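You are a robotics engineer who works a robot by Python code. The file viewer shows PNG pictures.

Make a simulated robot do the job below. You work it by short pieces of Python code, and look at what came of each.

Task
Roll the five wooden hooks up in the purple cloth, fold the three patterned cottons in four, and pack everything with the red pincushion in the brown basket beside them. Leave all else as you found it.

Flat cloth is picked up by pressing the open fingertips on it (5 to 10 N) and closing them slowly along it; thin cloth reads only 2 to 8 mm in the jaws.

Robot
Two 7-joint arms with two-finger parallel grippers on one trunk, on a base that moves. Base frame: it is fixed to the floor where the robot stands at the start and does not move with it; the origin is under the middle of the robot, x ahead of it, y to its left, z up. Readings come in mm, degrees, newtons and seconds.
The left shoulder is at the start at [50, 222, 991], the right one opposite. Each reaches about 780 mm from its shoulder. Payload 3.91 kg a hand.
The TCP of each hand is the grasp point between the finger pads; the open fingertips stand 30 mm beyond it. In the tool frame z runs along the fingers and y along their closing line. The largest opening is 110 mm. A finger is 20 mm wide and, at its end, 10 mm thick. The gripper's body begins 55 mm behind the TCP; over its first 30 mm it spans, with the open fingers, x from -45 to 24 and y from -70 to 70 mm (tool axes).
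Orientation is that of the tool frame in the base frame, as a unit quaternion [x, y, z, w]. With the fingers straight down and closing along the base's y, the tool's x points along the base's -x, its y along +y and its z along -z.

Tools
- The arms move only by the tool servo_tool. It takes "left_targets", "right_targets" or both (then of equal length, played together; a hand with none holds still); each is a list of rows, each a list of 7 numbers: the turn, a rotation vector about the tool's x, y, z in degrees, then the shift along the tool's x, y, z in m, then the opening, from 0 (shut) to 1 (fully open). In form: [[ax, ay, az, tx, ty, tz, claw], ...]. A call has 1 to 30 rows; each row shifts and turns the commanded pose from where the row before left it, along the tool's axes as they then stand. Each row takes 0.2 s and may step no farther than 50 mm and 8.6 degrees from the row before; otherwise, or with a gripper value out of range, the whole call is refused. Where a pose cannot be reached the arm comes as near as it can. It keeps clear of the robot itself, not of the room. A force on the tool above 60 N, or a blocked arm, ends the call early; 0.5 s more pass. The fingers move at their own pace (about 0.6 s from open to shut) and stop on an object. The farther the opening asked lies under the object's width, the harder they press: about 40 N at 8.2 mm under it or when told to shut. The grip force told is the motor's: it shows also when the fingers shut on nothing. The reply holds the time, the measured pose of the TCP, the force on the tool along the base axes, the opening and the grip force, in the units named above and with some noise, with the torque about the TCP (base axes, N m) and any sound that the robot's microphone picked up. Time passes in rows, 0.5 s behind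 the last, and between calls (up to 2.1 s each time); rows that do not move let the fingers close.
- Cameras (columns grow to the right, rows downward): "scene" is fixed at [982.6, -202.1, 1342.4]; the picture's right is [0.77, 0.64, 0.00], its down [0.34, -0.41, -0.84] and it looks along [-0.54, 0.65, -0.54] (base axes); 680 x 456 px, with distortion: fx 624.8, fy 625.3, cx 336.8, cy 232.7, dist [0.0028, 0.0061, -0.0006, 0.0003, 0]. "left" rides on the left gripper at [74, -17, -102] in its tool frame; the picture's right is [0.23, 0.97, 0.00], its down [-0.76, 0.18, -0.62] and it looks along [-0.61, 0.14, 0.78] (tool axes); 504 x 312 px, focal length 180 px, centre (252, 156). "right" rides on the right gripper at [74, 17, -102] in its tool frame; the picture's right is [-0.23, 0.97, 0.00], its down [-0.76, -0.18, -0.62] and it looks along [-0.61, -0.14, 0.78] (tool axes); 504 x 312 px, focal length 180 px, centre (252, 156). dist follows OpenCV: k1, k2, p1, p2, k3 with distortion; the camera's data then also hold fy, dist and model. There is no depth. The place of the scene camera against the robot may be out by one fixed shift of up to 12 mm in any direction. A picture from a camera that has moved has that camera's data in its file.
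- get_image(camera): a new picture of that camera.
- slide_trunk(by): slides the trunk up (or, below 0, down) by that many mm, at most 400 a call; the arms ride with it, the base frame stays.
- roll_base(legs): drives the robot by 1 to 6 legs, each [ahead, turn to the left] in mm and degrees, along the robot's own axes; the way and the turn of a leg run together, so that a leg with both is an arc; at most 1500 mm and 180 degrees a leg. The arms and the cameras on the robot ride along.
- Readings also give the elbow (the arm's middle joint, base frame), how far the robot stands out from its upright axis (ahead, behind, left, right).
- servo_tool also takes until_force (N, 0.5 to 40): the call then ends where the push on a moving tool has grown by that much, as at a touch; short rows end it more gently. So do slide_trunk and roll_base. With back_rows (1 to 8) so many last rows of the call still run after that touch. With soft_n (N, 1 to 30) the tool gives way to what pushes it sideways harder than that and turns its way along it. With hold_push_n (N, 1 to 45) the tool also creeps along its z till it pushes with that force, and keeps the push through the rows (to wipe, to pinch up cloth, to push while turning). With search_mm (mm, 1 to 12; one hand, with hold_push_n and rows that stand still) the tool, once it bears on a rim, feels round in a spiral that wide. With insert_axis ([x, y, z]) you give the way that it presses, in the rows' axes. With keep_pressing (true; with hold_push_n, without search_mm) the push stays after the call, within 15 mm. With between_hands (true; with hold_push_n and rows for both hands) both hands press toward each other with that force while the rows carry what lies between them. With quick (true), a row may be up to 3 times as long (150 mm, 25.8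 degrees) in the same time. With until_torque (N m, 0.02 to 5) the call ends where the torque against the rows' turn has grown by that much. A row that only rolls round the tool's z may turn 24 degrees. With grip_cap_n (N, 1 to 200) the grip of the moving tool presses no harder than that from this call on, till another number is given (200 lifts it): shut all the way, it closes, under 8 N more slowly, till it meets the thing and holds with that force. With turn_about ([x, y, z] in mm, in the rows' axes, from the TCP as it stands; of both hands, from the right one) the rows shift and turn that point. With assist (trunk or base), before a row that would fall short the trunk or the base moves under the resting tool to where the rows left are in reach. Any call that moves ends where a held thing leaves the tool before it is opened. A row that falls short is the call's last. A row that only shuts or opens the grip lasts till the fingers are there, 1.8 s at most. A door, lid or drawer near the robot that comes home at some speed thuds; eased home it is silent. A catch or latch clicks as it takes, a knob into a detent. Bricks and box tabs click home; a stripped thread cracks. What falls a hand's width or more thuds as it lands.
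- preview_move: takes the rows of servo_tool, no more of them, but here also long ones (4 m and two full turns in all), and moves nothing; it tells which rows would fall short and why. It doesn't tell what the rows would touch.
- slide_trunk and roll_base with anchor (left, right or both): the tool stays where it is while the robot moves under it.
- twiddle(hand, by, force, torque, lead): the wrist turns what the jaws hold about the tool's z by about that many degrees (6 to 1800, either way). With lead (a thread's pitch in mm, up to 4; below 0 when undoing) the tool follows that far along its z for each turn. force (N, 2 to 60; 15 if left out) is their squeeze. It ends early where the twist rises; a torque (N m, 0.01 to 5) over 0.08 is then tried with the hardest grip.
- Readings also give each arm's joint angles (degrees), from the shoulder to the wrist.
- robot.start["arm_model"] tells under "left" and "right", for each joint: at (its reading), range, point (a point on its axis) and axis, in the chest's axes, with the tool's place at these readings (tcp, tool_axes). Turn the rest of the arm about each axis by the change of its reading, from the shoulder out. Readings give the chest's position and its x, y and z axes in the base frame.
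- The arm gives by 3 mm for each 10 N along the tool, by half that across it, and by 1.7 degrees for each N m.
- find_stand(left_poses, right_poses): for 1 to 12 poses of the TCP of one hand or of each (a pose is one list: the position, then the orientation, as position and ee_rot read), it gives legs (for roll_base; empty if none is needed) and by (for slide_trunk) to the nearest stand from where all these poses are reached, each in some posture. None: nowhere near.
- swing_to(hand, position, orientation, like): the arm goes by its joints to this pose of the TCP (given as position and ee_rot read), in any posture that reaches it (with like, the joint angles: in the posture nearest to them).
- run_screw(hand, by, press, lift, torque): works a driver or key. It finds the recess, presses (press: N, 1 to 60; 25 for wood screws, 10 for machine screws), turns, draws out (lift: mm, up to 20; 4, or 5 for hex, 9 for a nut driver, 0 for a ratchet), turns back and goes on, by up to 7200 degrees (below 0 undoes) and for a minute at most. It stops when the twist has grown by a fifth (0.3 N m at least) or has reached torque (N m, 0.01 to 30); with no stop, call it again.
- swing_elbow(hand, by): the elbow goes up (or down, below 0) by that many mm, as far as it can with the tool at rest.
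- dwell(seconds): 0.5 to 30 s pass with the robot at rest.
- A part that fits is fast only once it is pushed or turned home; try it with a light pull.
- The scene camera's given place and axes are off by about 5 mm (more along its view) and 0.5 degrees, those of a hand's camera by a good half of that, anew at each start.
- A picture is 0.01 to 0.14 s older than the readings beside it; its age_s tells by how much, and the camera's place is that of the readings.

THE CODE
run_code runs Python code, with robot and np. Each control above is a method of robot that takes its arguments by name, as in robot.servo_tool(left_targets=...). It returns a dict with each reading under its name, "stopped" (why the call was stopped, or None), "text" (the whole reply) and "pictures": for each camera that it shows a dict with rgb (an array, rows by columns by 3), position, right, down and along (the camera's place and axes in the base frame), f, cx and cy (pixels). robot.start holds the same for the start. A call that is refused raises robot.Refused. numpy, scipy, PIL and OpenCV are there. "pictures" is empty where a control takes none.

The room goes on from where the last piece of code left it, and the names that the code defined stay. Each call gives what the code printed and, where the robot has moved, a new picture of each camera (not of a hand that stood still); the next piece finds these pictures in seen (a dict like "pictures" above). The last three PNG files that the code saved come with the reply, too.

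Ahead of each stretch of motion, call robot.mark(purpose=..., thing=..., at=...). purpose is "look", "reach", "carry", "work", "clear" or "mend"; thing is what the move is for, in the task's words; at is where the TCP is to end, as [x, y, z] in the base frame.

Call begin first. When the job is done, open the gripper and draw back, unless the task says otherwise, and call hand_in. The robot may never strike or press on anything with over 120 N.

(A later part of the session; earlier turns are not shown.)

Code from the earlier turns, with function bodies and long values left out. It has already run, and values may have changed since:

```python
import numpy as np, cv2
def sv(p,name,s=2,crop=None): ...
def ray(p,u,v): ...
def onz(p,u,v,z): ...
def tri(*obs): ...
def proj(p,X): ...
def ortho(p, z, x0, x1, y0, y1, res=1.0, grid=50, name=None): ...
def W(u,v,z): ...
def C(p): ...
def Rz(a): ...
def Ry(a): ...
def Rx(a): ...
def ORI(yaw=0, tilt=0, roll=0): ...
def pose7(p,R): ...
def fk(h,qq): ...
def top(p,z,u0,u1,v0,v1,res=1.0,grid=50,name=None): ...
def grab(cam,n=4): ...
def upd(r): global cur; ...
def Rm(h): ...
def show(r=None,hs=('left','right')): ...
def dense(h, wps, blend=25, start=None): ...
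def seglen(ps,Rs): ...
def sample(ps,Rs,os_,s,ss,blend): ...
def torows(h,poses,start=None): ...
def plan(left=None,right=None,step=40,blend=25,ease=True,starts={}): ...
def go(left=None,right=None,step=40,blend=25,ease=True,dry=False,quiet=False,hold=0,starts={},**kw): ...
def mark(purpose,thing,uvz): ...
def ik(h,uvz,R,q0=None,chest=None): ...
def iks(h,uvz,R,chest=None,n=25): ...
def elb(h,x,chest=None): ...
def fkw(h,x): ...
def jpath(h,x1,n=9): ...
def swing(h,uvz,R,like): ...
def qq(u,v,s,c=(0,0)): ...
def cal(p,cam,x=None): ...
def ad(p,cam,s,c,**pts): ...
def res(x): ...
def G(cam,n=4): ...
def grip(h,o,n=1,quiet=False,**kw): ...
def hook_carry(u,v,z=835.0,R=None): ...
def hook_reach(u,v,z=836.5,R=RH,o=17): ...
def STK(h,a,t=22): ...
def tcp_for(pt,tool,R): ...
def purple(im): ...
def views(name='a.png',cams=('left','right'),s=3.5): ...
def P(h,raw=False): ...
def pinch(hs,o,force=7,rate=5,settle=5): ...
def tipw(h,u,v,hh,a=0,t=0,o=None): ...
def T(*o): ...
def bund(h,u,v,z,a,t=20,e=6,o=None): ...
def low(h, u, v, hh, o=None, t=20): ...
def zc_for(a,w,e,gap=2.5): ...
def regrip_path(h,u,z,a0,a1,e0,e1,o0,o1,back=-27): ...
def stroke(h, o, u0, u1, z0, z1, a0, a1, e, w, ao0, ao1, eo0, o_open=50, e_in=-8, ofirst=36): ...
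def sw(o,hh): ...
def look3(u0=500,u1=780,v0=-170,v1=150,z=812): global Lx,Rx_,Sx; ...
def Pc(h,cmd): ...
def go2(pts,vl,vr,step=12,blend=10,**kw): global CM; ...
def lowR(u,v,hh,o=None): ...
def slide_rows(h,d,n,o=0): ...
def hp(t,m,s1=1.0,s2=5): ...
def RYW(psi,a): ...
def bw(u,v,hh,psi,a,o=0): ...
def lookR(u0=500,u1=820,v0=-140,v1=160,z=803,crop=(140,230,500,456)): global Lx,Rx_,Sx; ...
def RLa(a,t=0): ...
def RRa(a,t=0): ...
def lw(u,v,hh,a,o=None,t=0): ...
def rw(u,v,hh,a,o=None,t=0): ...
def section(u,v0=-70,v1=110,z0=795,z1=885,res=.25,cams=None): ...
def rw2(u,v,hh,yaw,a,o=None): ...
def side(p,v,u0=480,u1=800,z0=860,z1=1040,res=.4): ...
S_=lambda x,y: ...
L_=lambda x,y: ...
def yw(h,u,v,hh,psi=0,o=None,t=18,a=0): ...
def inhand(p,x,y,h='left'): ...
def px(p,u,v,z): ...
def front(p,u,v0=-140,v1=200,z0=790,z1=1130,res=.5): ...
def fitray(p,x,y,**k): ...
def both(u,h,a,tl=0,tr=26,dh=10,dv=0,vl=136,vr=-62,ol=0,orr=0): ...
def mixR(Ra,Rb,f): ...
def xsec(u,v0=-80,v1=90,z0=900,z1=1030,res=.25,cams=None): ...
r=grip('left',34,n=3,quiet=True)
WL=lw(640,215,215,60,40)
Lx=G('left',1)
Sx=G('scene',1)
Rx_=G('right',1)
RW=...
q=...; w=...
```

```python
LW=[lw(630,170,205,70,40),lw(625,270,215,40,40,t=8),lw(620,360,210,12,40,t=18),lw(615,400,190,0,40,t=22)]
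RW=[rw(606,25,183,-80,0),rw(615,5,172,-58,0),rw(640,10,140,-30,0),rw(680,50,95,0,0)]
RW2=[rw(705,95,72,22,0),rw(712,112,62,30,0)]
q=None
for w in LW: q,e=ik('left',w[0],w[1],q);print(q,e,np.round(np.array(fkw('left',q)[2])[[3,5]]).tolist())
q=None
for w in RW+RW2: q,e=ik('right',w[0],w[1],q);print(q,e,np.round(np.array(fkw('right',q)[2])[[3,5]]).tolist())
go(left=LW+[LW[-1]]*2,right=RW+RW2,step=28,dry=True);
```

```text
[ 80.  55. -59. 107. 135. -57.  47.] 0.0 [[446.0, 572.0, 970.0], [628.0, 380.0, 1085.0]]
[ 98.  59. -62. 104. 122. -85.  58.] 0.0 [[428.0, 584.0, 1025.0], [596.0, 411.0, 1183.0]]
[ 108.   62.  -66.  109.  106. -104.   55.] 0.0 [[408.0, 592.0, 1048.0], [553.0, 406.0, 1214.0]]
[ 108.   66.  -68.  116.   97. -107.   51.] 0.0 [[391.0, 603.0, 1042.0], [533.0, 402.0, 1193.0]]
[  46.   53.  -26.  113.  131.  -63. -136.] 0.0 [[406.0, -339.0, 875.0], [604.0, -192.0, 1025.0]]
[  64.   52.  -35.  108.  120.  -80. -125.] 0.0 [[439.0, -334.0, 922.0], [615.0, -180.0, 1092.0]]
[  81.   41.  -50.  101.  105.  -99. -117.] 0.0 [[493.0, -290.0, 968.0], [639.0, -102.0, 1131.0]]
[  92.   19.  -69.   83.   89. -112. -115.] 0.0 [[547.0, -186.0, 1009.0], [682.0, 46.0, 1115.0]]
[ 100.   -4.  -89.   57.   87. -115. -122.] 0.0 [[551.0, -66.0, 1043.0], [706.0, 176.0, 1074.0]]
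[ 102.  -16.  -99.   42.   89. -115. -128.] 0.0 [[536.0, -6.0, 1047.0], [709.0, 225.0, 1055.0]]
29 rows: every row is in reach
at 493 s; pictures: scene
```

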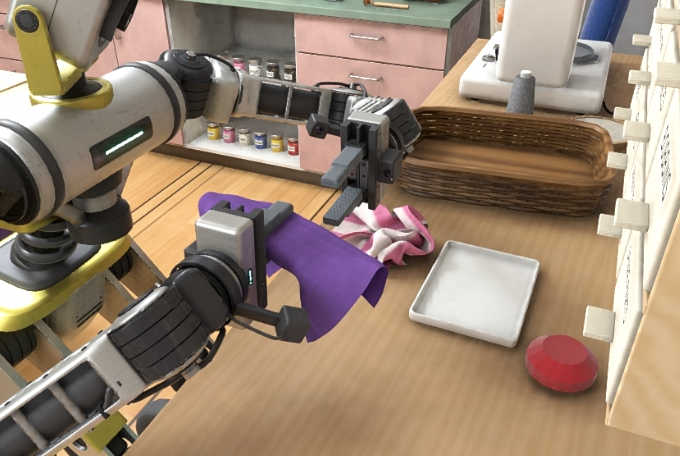

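```python
mark('work','wooden hooks in the purple cloth',RW2[-1][0])
grip('right',0,n=1,grip_cap_n=6.5,quiet=True)
go(left=LW,right=RW,step=26)
Lx=G('left',1);Sx=G('scene',1);Rx_=G('right',1)
sv(Sx,'a.png',4,(200,200,500,456));sv(Rx_,'b.png',3);sv(Lx,'c.png',3)
```

```text
left uvz [ 603.2  400.7 1017.9] z [ 0.38 -0.   -0.92] y [-0.  1. -0.] F [-0.7 -2.5 -0.7] w 40.3 g 0.0 q [111, 66, -71, 116, 98, -106, 51] el [ 388.  603. 1046.]
right uvz [681.1  49.1 927. ] z [ 0. -0. -1.] y [-0.01 -1.    0.  ] F [-1.9 -0.9  0.3] w 16.2 g 4.2 q [101, 21, -82, 83, 99, -103, -116] el [ 539. -193. 1050.]
  > left joints allow a turn about the tool's z of: [220.0, -120.0]
  > right joints allow a turn about the tool's z of: [290.0, -50.0]
  > stops so far: 2, the hardest at 92 N
t 498.2 chest [211. 116. 991.]
at 498 s; pictures: scene, right, left, a.png, b.png, c.png
```

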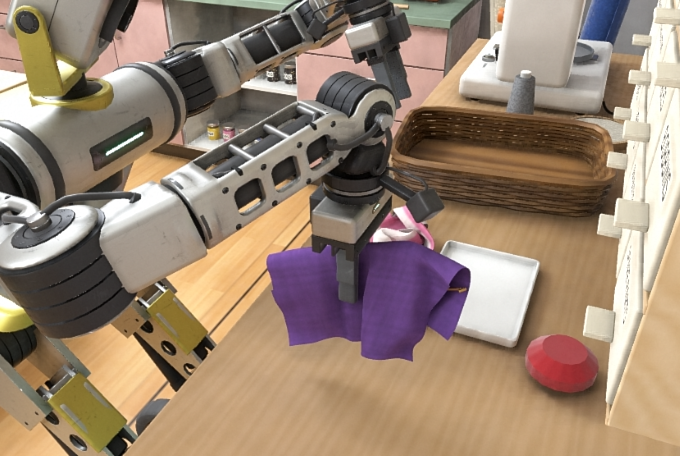

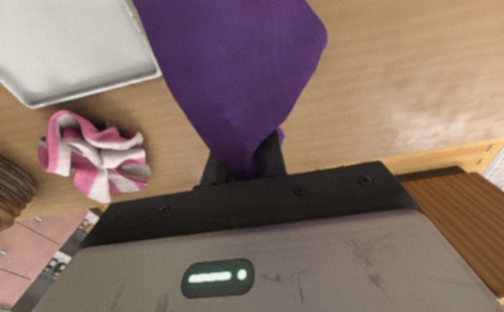

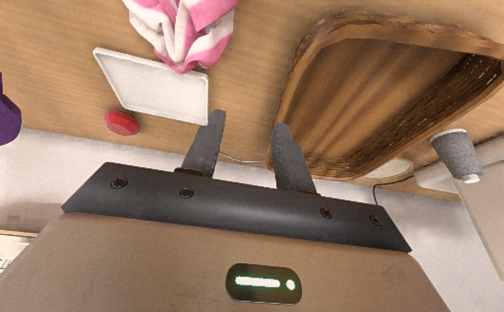

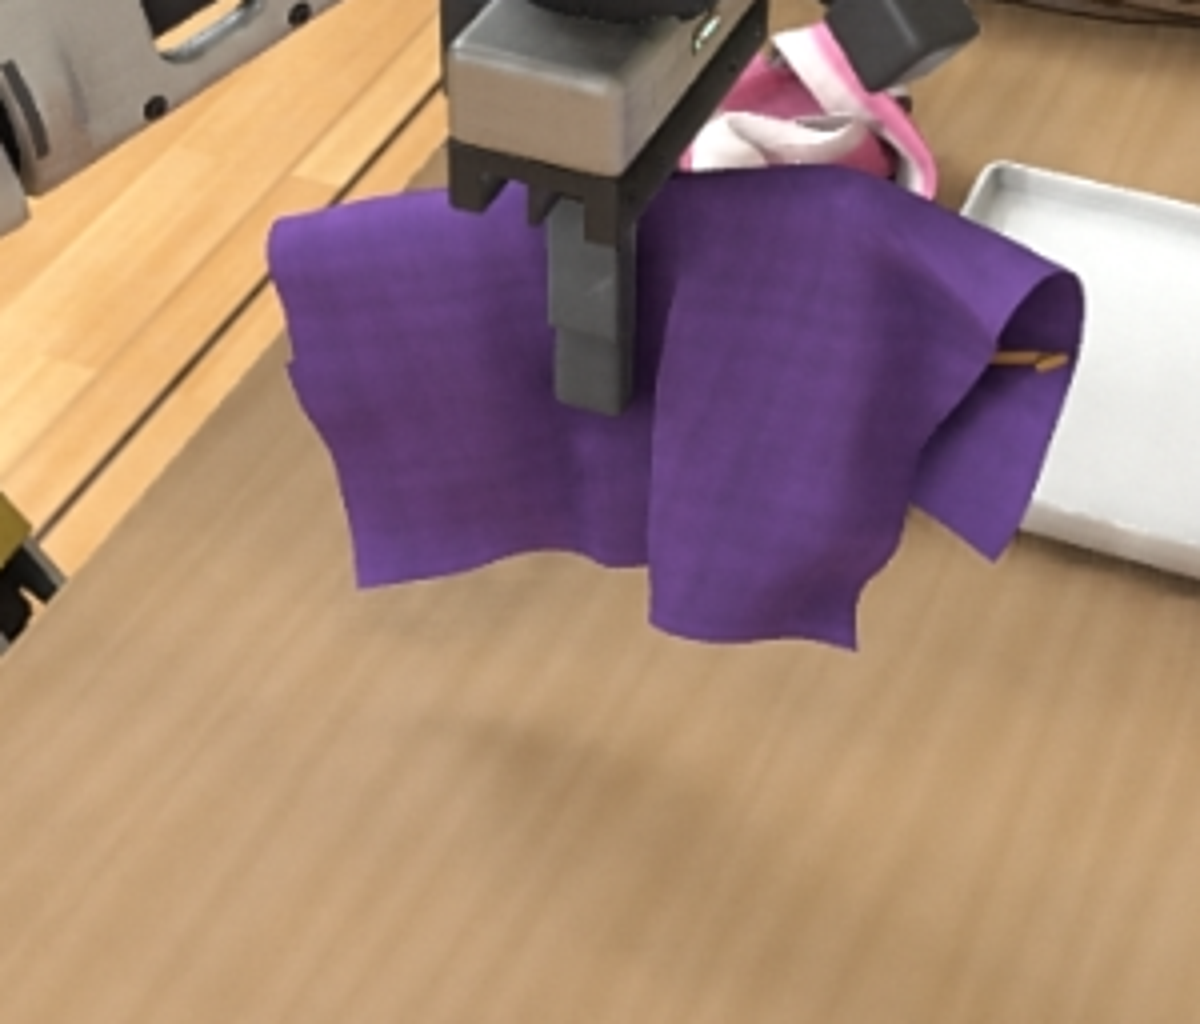

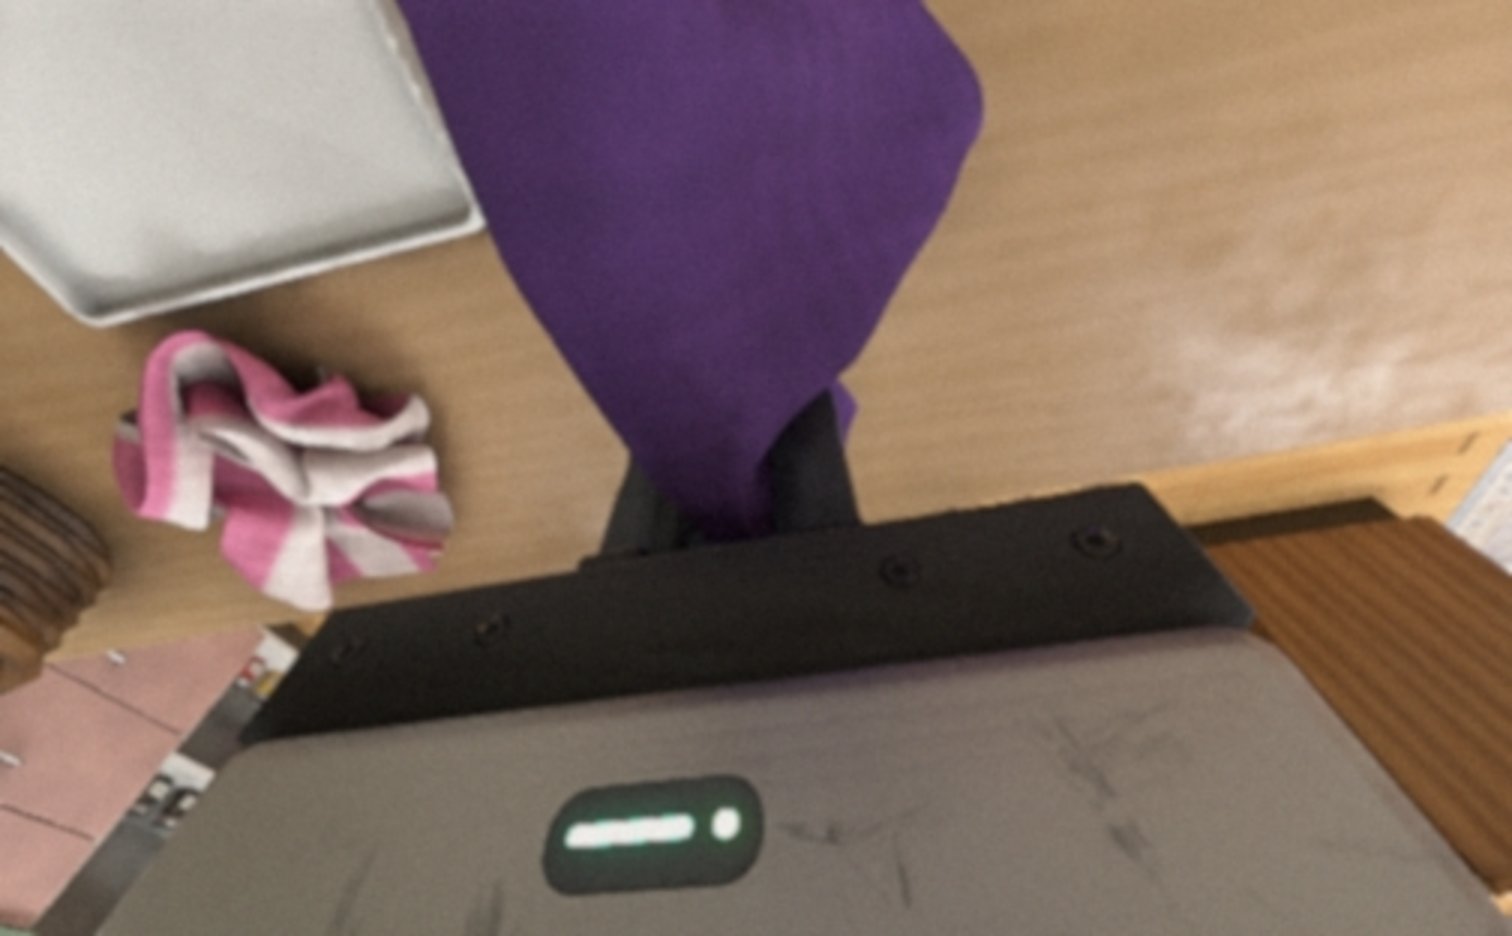

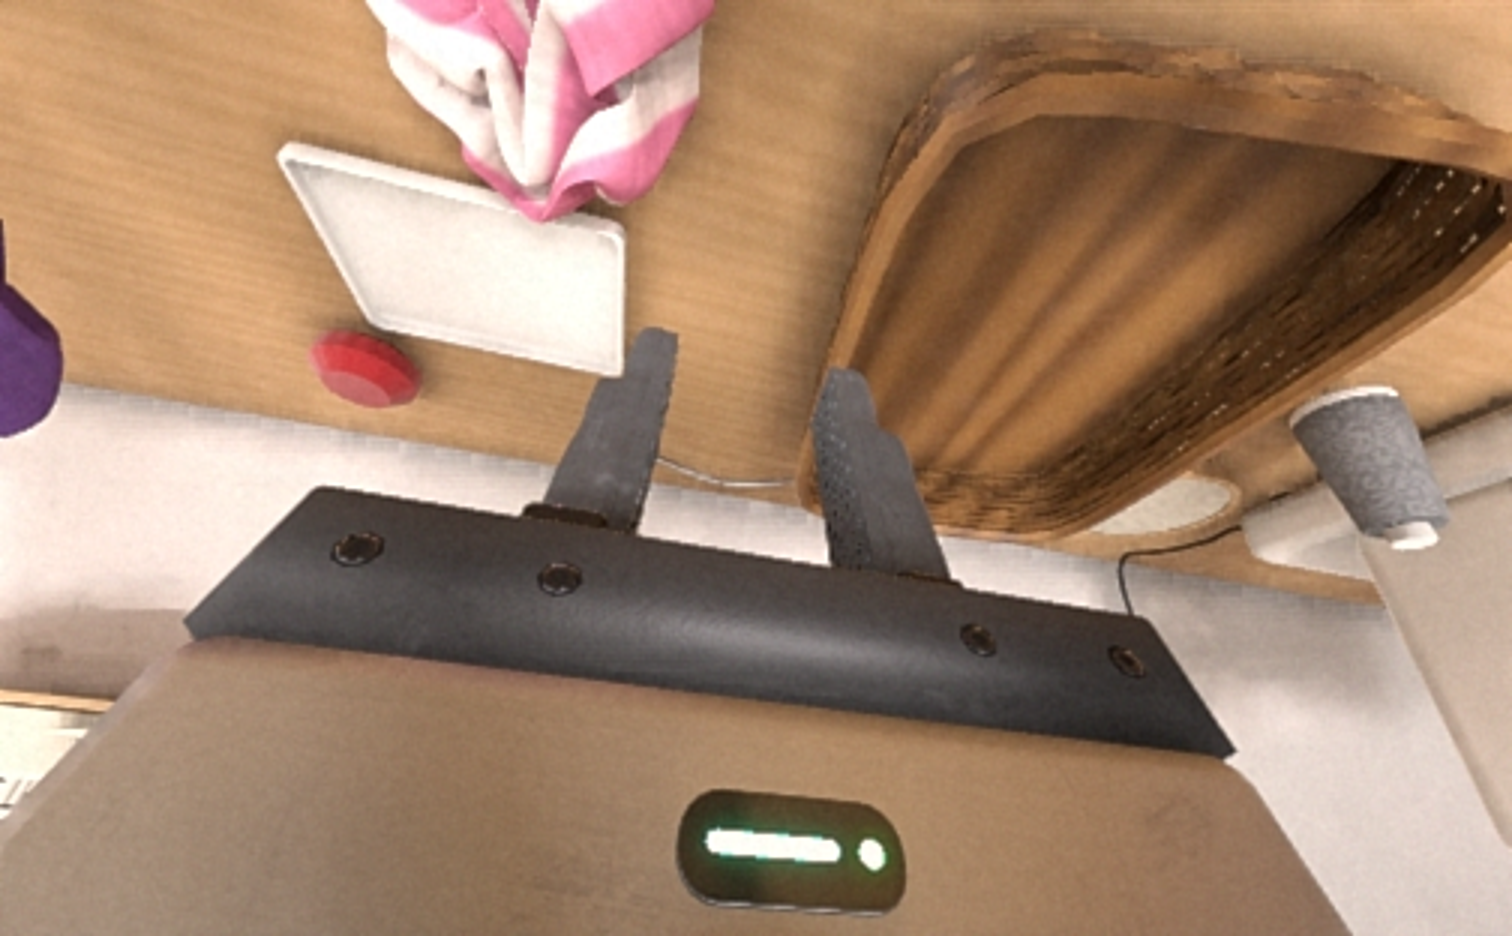

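```python
RW2=[rw(700,92,82,18,0),rw(708,108,70,27,0),rw(708,98,48,30,0),rw(708,72,26,32,0),rw(708,52,16,33,0)]
mark('carry','wooden hooks in the purple cloth',RW2[-1][0])
go(right=RW2,step=14,blend=10,until_force=8)
Sx=G('scene',1);Rx_=G('right',1)
sv(Sx,'a.png',4,(220,200,520,456));sv(Rx_,'b.png',3)
```

```text
right uvz [706.6  69.1 841.4] z [ 0.01 -0.54 -0.84] y [ 0.   -0.84  0.54] F [-1.2 -2.2 -0.2] w 16.2 g 4.7 q [104, -4, -111, 61, 96, -106, -121] el [ 550.  -65. 1053.]
  > right joints allow a turn about the tool's z of: [300.0, -50.0]
  > stops so far: 2, the hardest at 92 N
t 505.4 chest [211. 117. 992.]
at 506 s; pictures: scene, right, a.png, b.png
```

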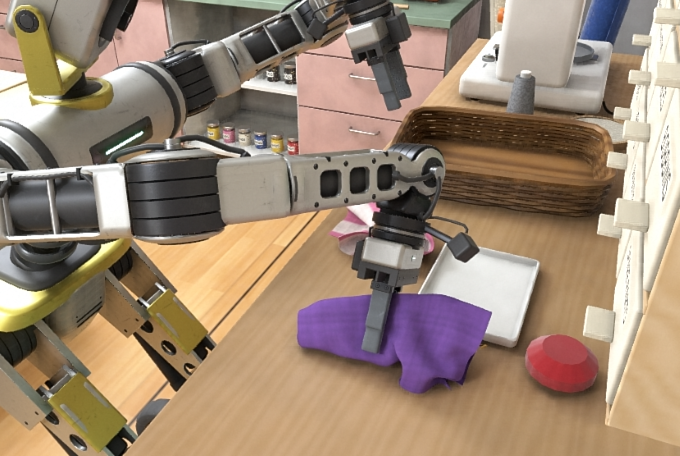

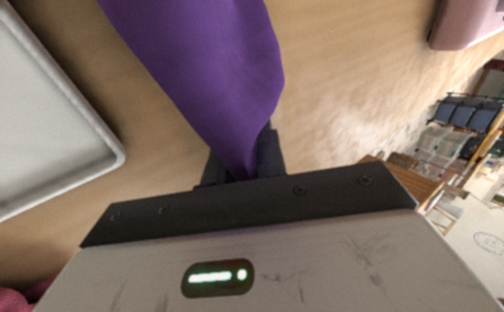

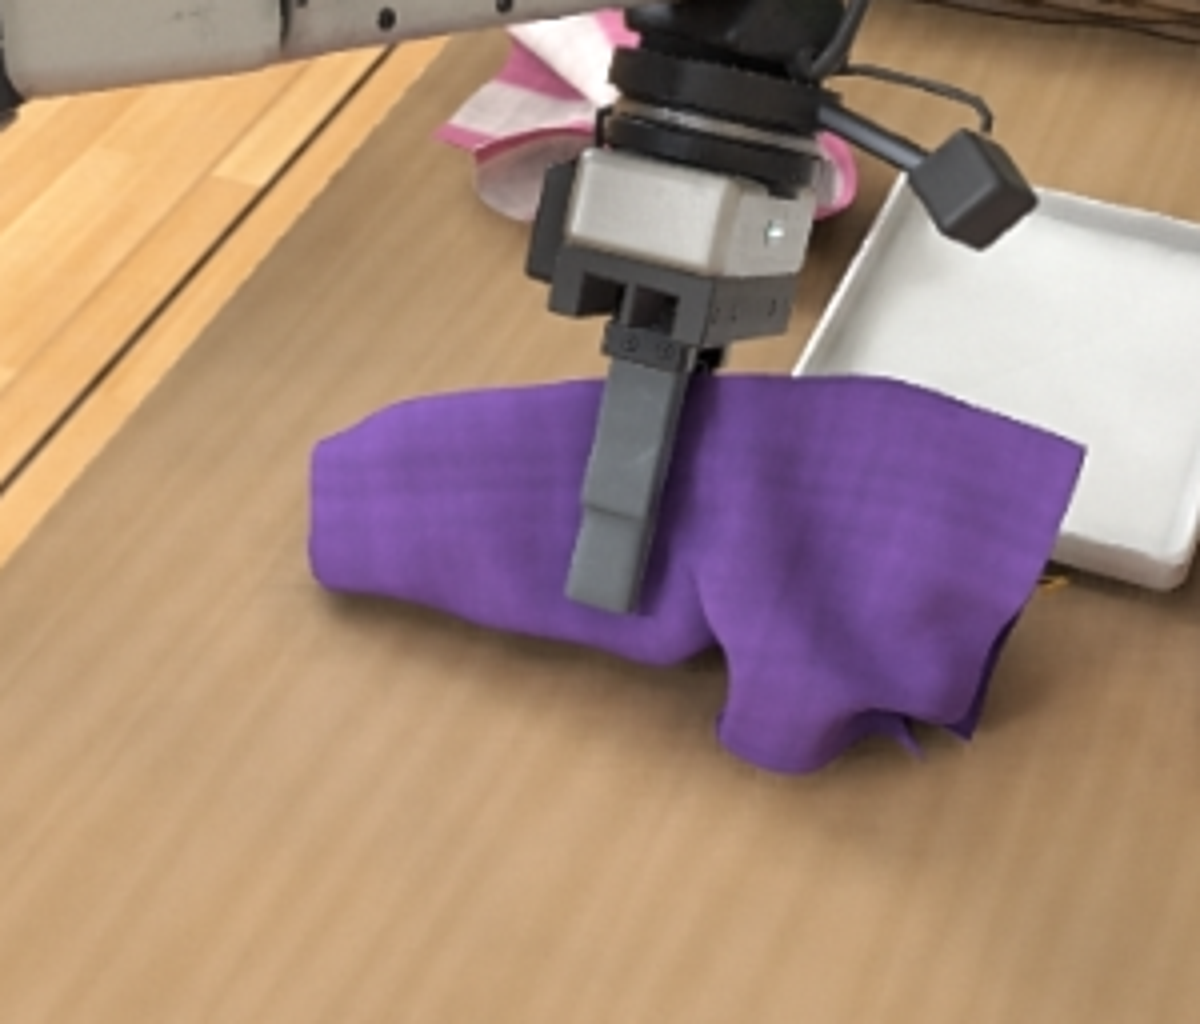

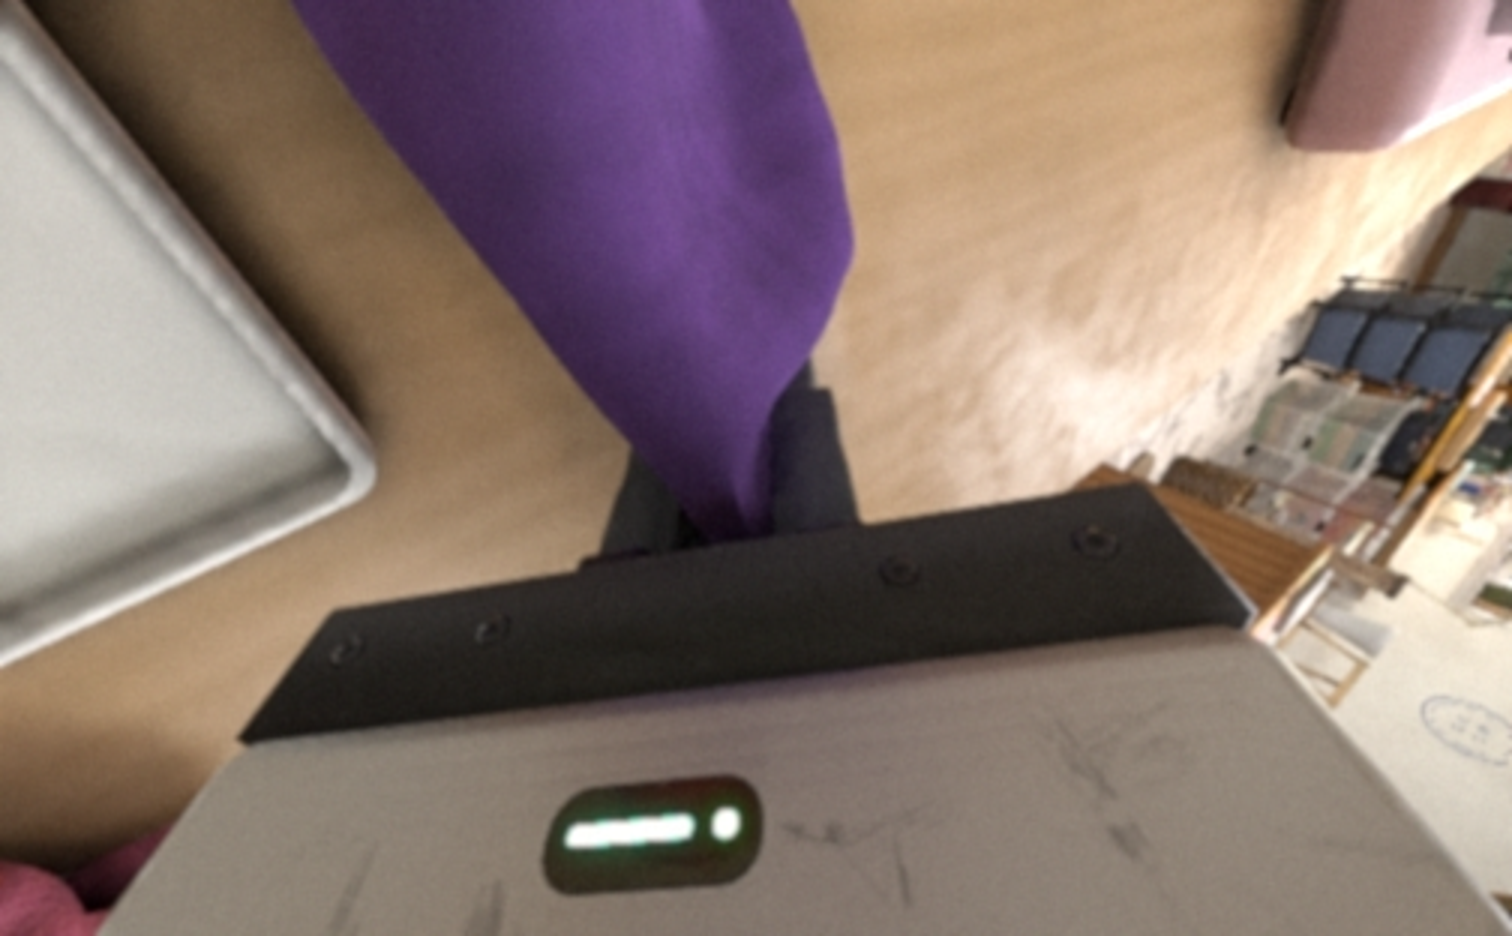

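```python
S1=[rw(708,75,55,25,0),rw(706,130,86,10,0),rw(704,198,84,3,0)]
S2=[rw(704,196,56,3,0),rw(705,178,34,6,0),rw(706,138,29,14,0),rw(707,108,19,24,0),rw(708,78,15,30,0)]
q=None
for w in S1+S2: q,e=ik('right',w[0],w[1],q);print(q,e,np.round(np.array(fkw('right',q)[2])[[3,5]]).tolist())
go(right=S1+S2,step=22,dry=True,blend=10);
```

```text
[ 107.   -3. -106.   59.  100. -106. -122.] 0.0 [[545.0, -72.0, 1073.0], [712.0, 163.0, 1055.0]]
[ 108.   -4.  -98.   56.  105. -101. -122.] 0.0 [[542.0, -66.0, 1080.0], [706.0, 171.0, 1100.0]]
[ 107.  -13.  -95.   45.  106.  -98. -123.] 0.0 [[534.0, -20.0, 1073.0], [702.0, 212.0, 1107.0]]
[ 104.  -11.  -96.   49.  105.  -95. -121.] 0.0 [[541.0, -30.0, 1059.0], [703.0, 208.0, 1078.0]]
[ 103.   -9.  -99.   52.  103.  -95. -120.] 0.0 [[545.0, -41.0, 1054.0], [706.0, 199.0, 1057.0]]
[ 103.   -7. -102.   55.  102.  -99. -120.] 0.0 [[547.0, -51.0, 1053.0], [707.0, 189.0, 1042.0]]
[ 103.   -9. -107.   54.   99. -103. -121.] 0.0 [[545.0, -41.0, 1051.0], [707.0, 196.0, 1022.0]]
[ 103.   -8. -110.   56.   98. -106. -121.] 0.0 [[547.0, -47.0, 1050.0], [707.0, 189.0, 1007.0]]
19 rows: every row is in reach
at 506 s; pictures: scene
```

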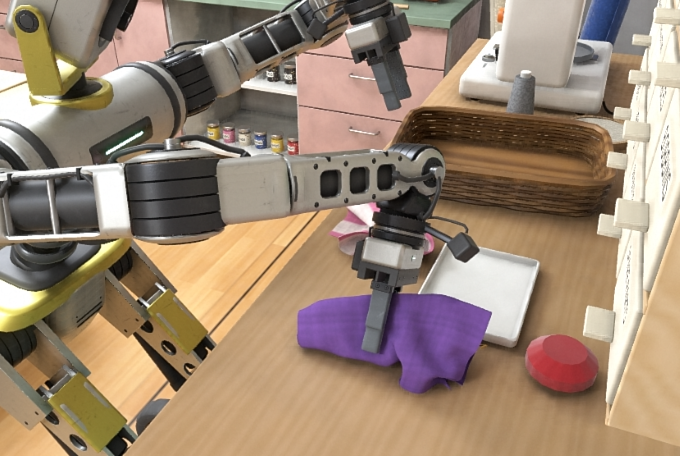

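```python
import inspect
ps=G('scene',3); pr=G('right',3); pl=G('left',3)
sv(ps,'a.png',2); sv(pr,'b.png',2); sv(pl,'c.png',2)
print(S1,S2)
```

```text
[(array([708.        ,  87.67854785, 883.18923361]), array([[ 9.57822495e-01,  2.60437077e-01,  1.21443803e-01],
       [ 2.87360520e-01, -8.68081986e-01, -4.04793278e-01],
       [ 4.30087309e-17,  4.22618262e-01, -9.06307787e-01]]), 0), (array([706.        , 135.20944533, 916.54423259]), array([[ 9.57822495e-01,  2.82994868e-01,  4.98996306e-02],
       [ 2.87360520e-01, -9.43271019e-01, -1.66324131e-01],
       [ 2.27776572e-17,  1.73648178e-01, -9.84807753e-01]]), 0), (array([704.        , 199.57007869, 914.95888604]), array([[ 9.57822495e-01,  2.86966702e-01,  1.50392876e-02],
       [ 2.87360520e-01, -9.56509832e-01, -5.01285562e-02],
       [ 7.44332874e-18,  5.23359562e-02, -9.98629535e-01]]), 0)] [(array([704.        , 197.57007869, 886.95888604]), array([[ 9.57822495e-01,  2.86966702e-01,  1.50392876e-02],
       [ 2.87360520e-01, -9.56509832e-01, -5.01285562e-02],
       [ 7.44332874e-18,  5.23359562e-02, -9.98629535e-01]]), 0), (array([705.        , 181.1358539 , 864.83565686]), array([[ 9.57822495e-01,  2.85786329e-01,  3.00373535e-02],
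       [ 2.87360520e-01, -9.52575443e-01, -1.00119713e-01],
       [ 1.32619010e-17,  1.04528463e-01, -9.94521895e-01]]), 0), (array([706.        , 145.25765687, 859.10887179]), array([[ 9.57822495e-01,  2.78824684e-01,  6.95188017e-02],
       [ 2.87360520e-01, -9.29371073e-01, -2.31718234e-01],
       [ 2.50621266e-17,  2.41921896e-01, -9.70295726e-01]]), 0), (array([707.        , 120.20209929, 847.40636373]), array([[ 9.57822495e-01,  2.62516898e-01,  1.16880053e-01],
       [ 2.87360520e-01, -8.75014389e-01, -3.89581506e-01],
       [ 3.32127533e-17,  4.06736643e-01, -9.13545458e-01]]), 0), (array([708.        ,  93.        , 841.98076211]), array([[ 9.57822495e-01,  2.48861510e-01,  1.43680260e-01],
       [ 2.87360520e-01, -8.29498613e-01, -4.78911247e-01],
       [ 4.50808020e-17,  5.00000000e-01, -8.66025404e-01]]), 0)]
at 506 s; pictures: a.png, b.png, c.png
```

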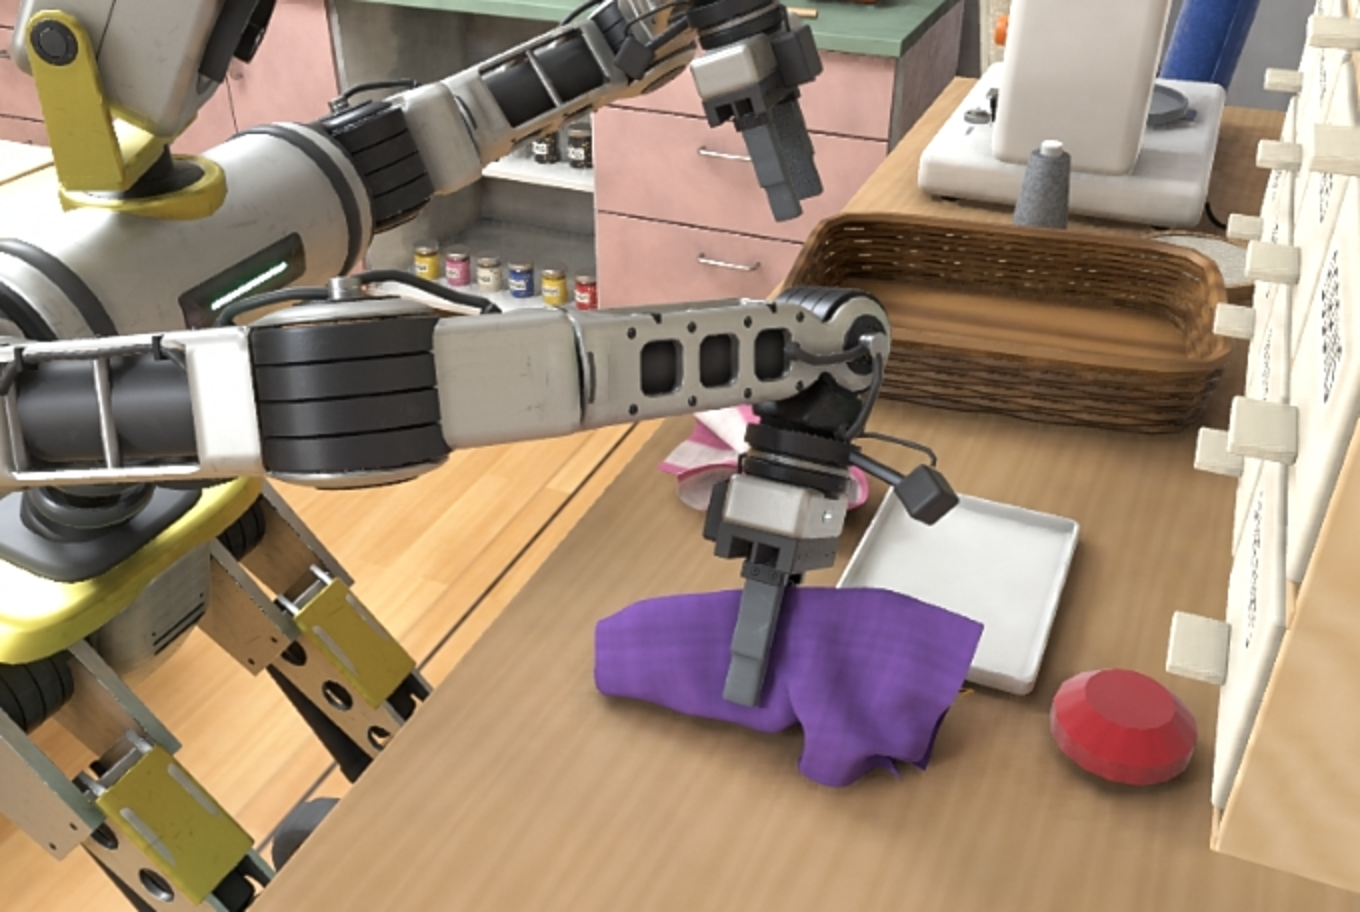

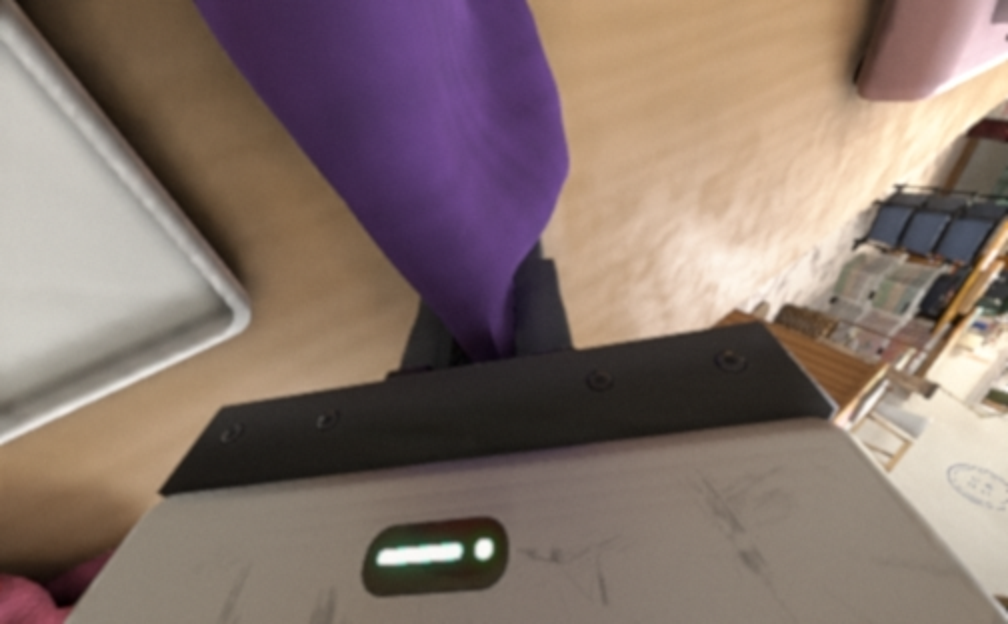

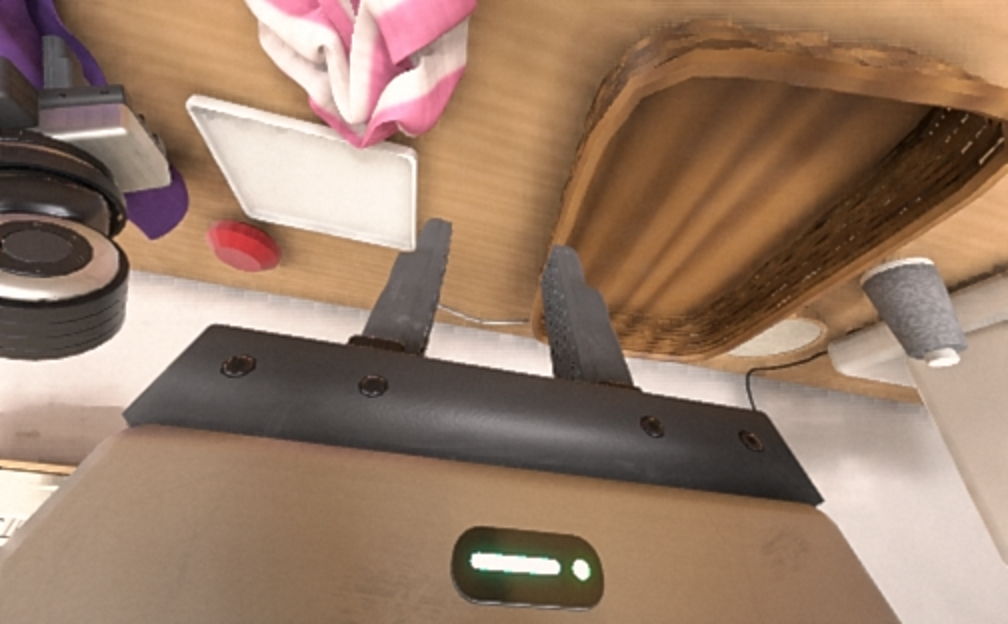

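```python
mark('work','roll: sweep the tail of the purple cloth under',S2[-1][0])
r=go(right=S1,step=22,blend=10)
ps=G('scene',3); sv(ps,'a.png',2.5,(250,200,600,430)); pl=G('left',3); sv(pl,'c.png',3,(0,0,260,180))
```

```text
right uvz [705.2 199.9 915.1] z [-0.   -0.05 -1.  ] y [-0.   -1.    0.05] F [-2.3 -2.1 -1.2] w 16.2 g 5.0 q [106, -13, -93, 44, 104, -99, -123] el [ 535.  -20. 1068.]
  > right joints allow a turn about the tool's z of: [300.0, -50.0]
  > stops so far: 2, the hardest at 92 N
t 508.1 chest [211. 117. 991.]
at 509 s; pictures: scene, right, a.png, c.png
```

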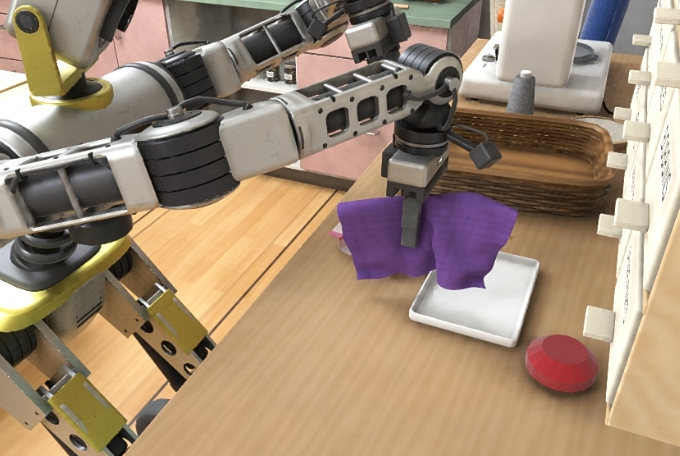

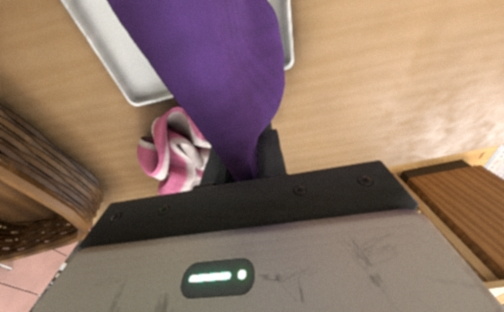

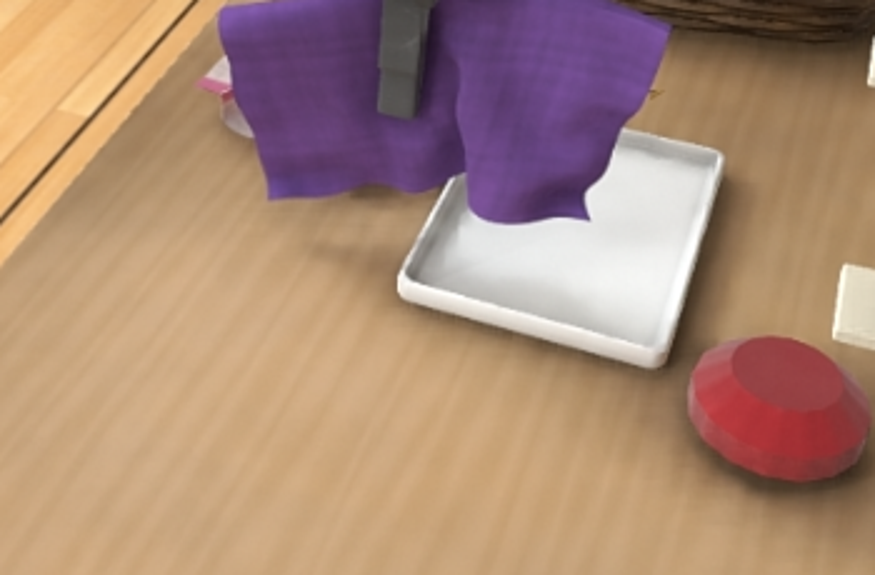

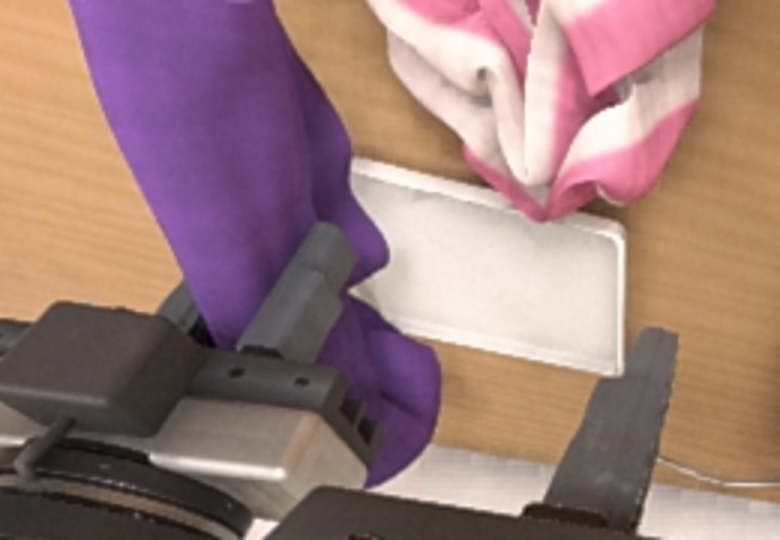

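```python
r=go(right=S2,step=15,blend=10)
ps=G('scene',3); sv(ps,'a.png',3,(250,200,600,430)); pl=G('left',3); sv(pl,'c.png',3,(0,0,260,180))
```

```text
right uvz [708.3  92.3 841.8] z [ 0.   -0.5  -0.86] y [ 0.01 -0.86  0.5 ] F [-1.2 -1.7 -1.9] w 16.2 g 4.4 q [103, -8, -110, 56, 97, -106, -122] el [ 547.  -48. 1048.]
  > right joints allow a turn about the tool's z of: [300.0, -50.0]
  > stops so far: 2, the hardest at 92 N
t 511.8 chest [211. 117. 991.]
at 512 s; pictures: scene, right, a.png, c.png
```

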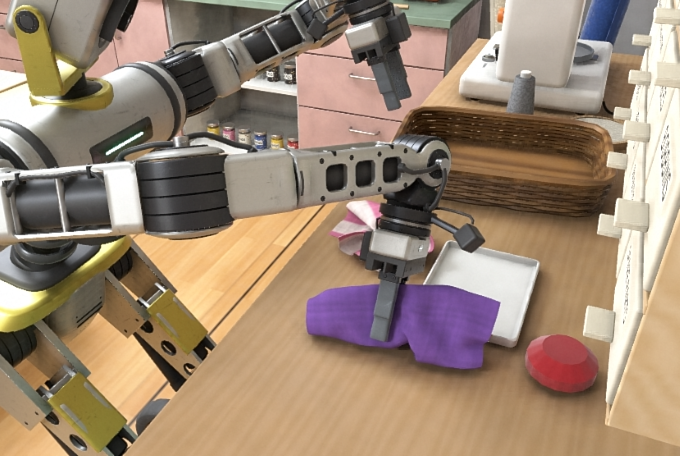

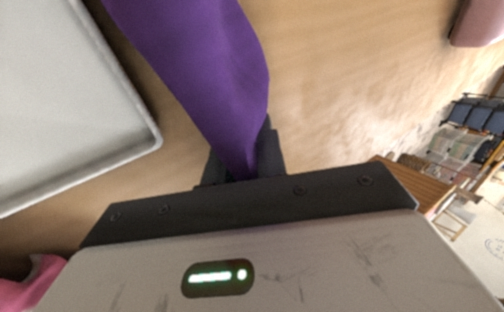

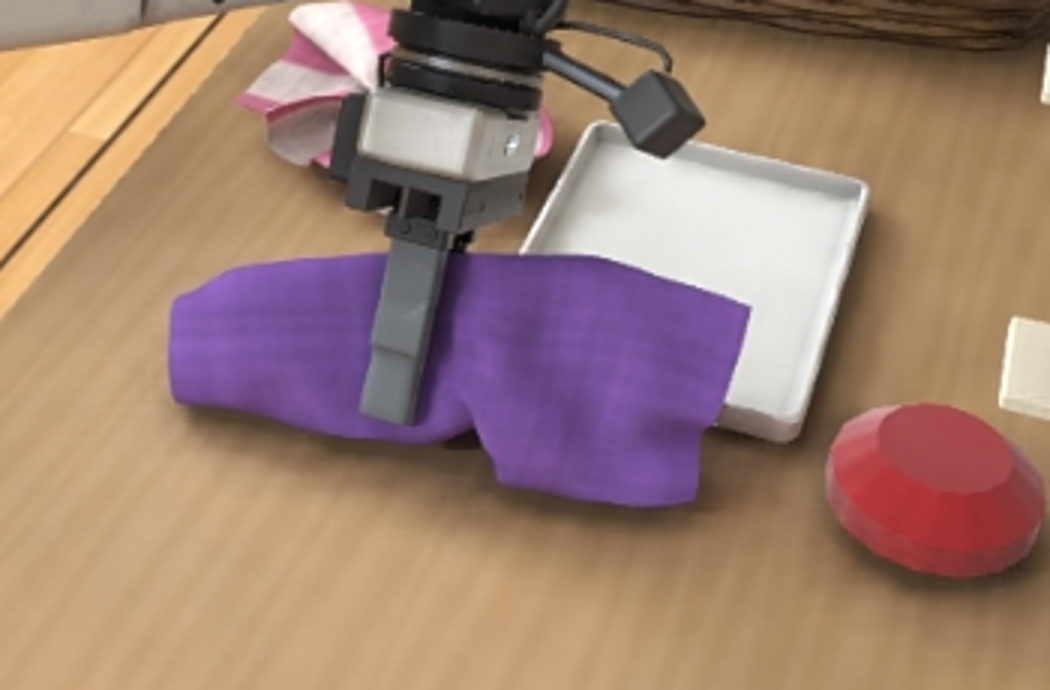

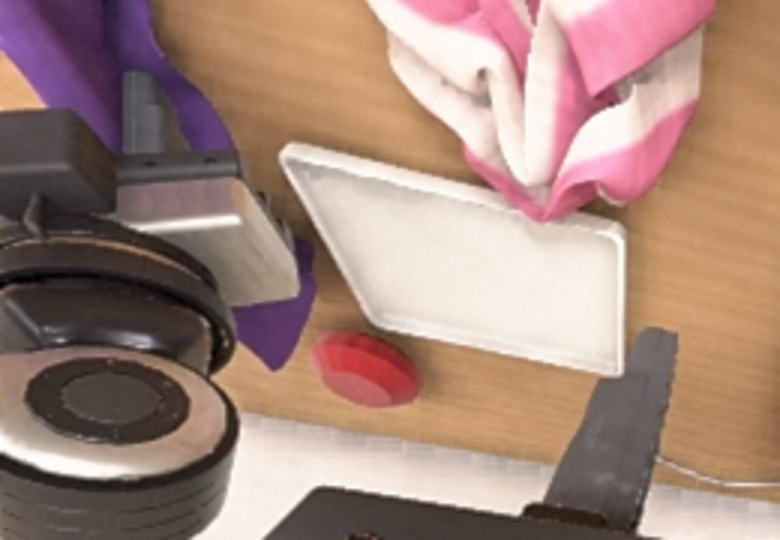

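```python
Q=[rw(708,76,14,30,17),rw(706,90,22,29,42),rw(703,106,33,26,70),rw(700,112,60,20,74),rw(690,100,130,8,60)]
go(right=Q,step=14,blend=6,dry=True)
mark('clear','roll: lay it on its tail',Q[-1][0])
r=go(right=Q,step=14,blend=6,grip_cap_n=200)
ps=G('scene',3); sv(ps,'a.png',3,(250,200,600,430)); pl=G('left',3); sv(pl,'c.png',3,(0,0,260,180)); pr=G('right',3); sv(pr,'b.png',2.5)
```

```text
12 rows: every row is in reach
right uvz [689.5 104.6 960.8] z [-0.   -0.14 -0.99] y [ 0.   -0.99  0.14] F [-1.4 -0.8 -1.3] w 60.2 g 0.1 q [113, 4, -95, 65, 108, -104, -120] el [ 535. -109. 1107.]
  > right joints allow a turn about the tool's z of: [310.0, -50.0]
  > stops so far: 2, the hardest at 92 N
t 514.7 chest [211. 117. 991.]
at 515 s; pictures: scene, right, a.png, c.png, b.png
```

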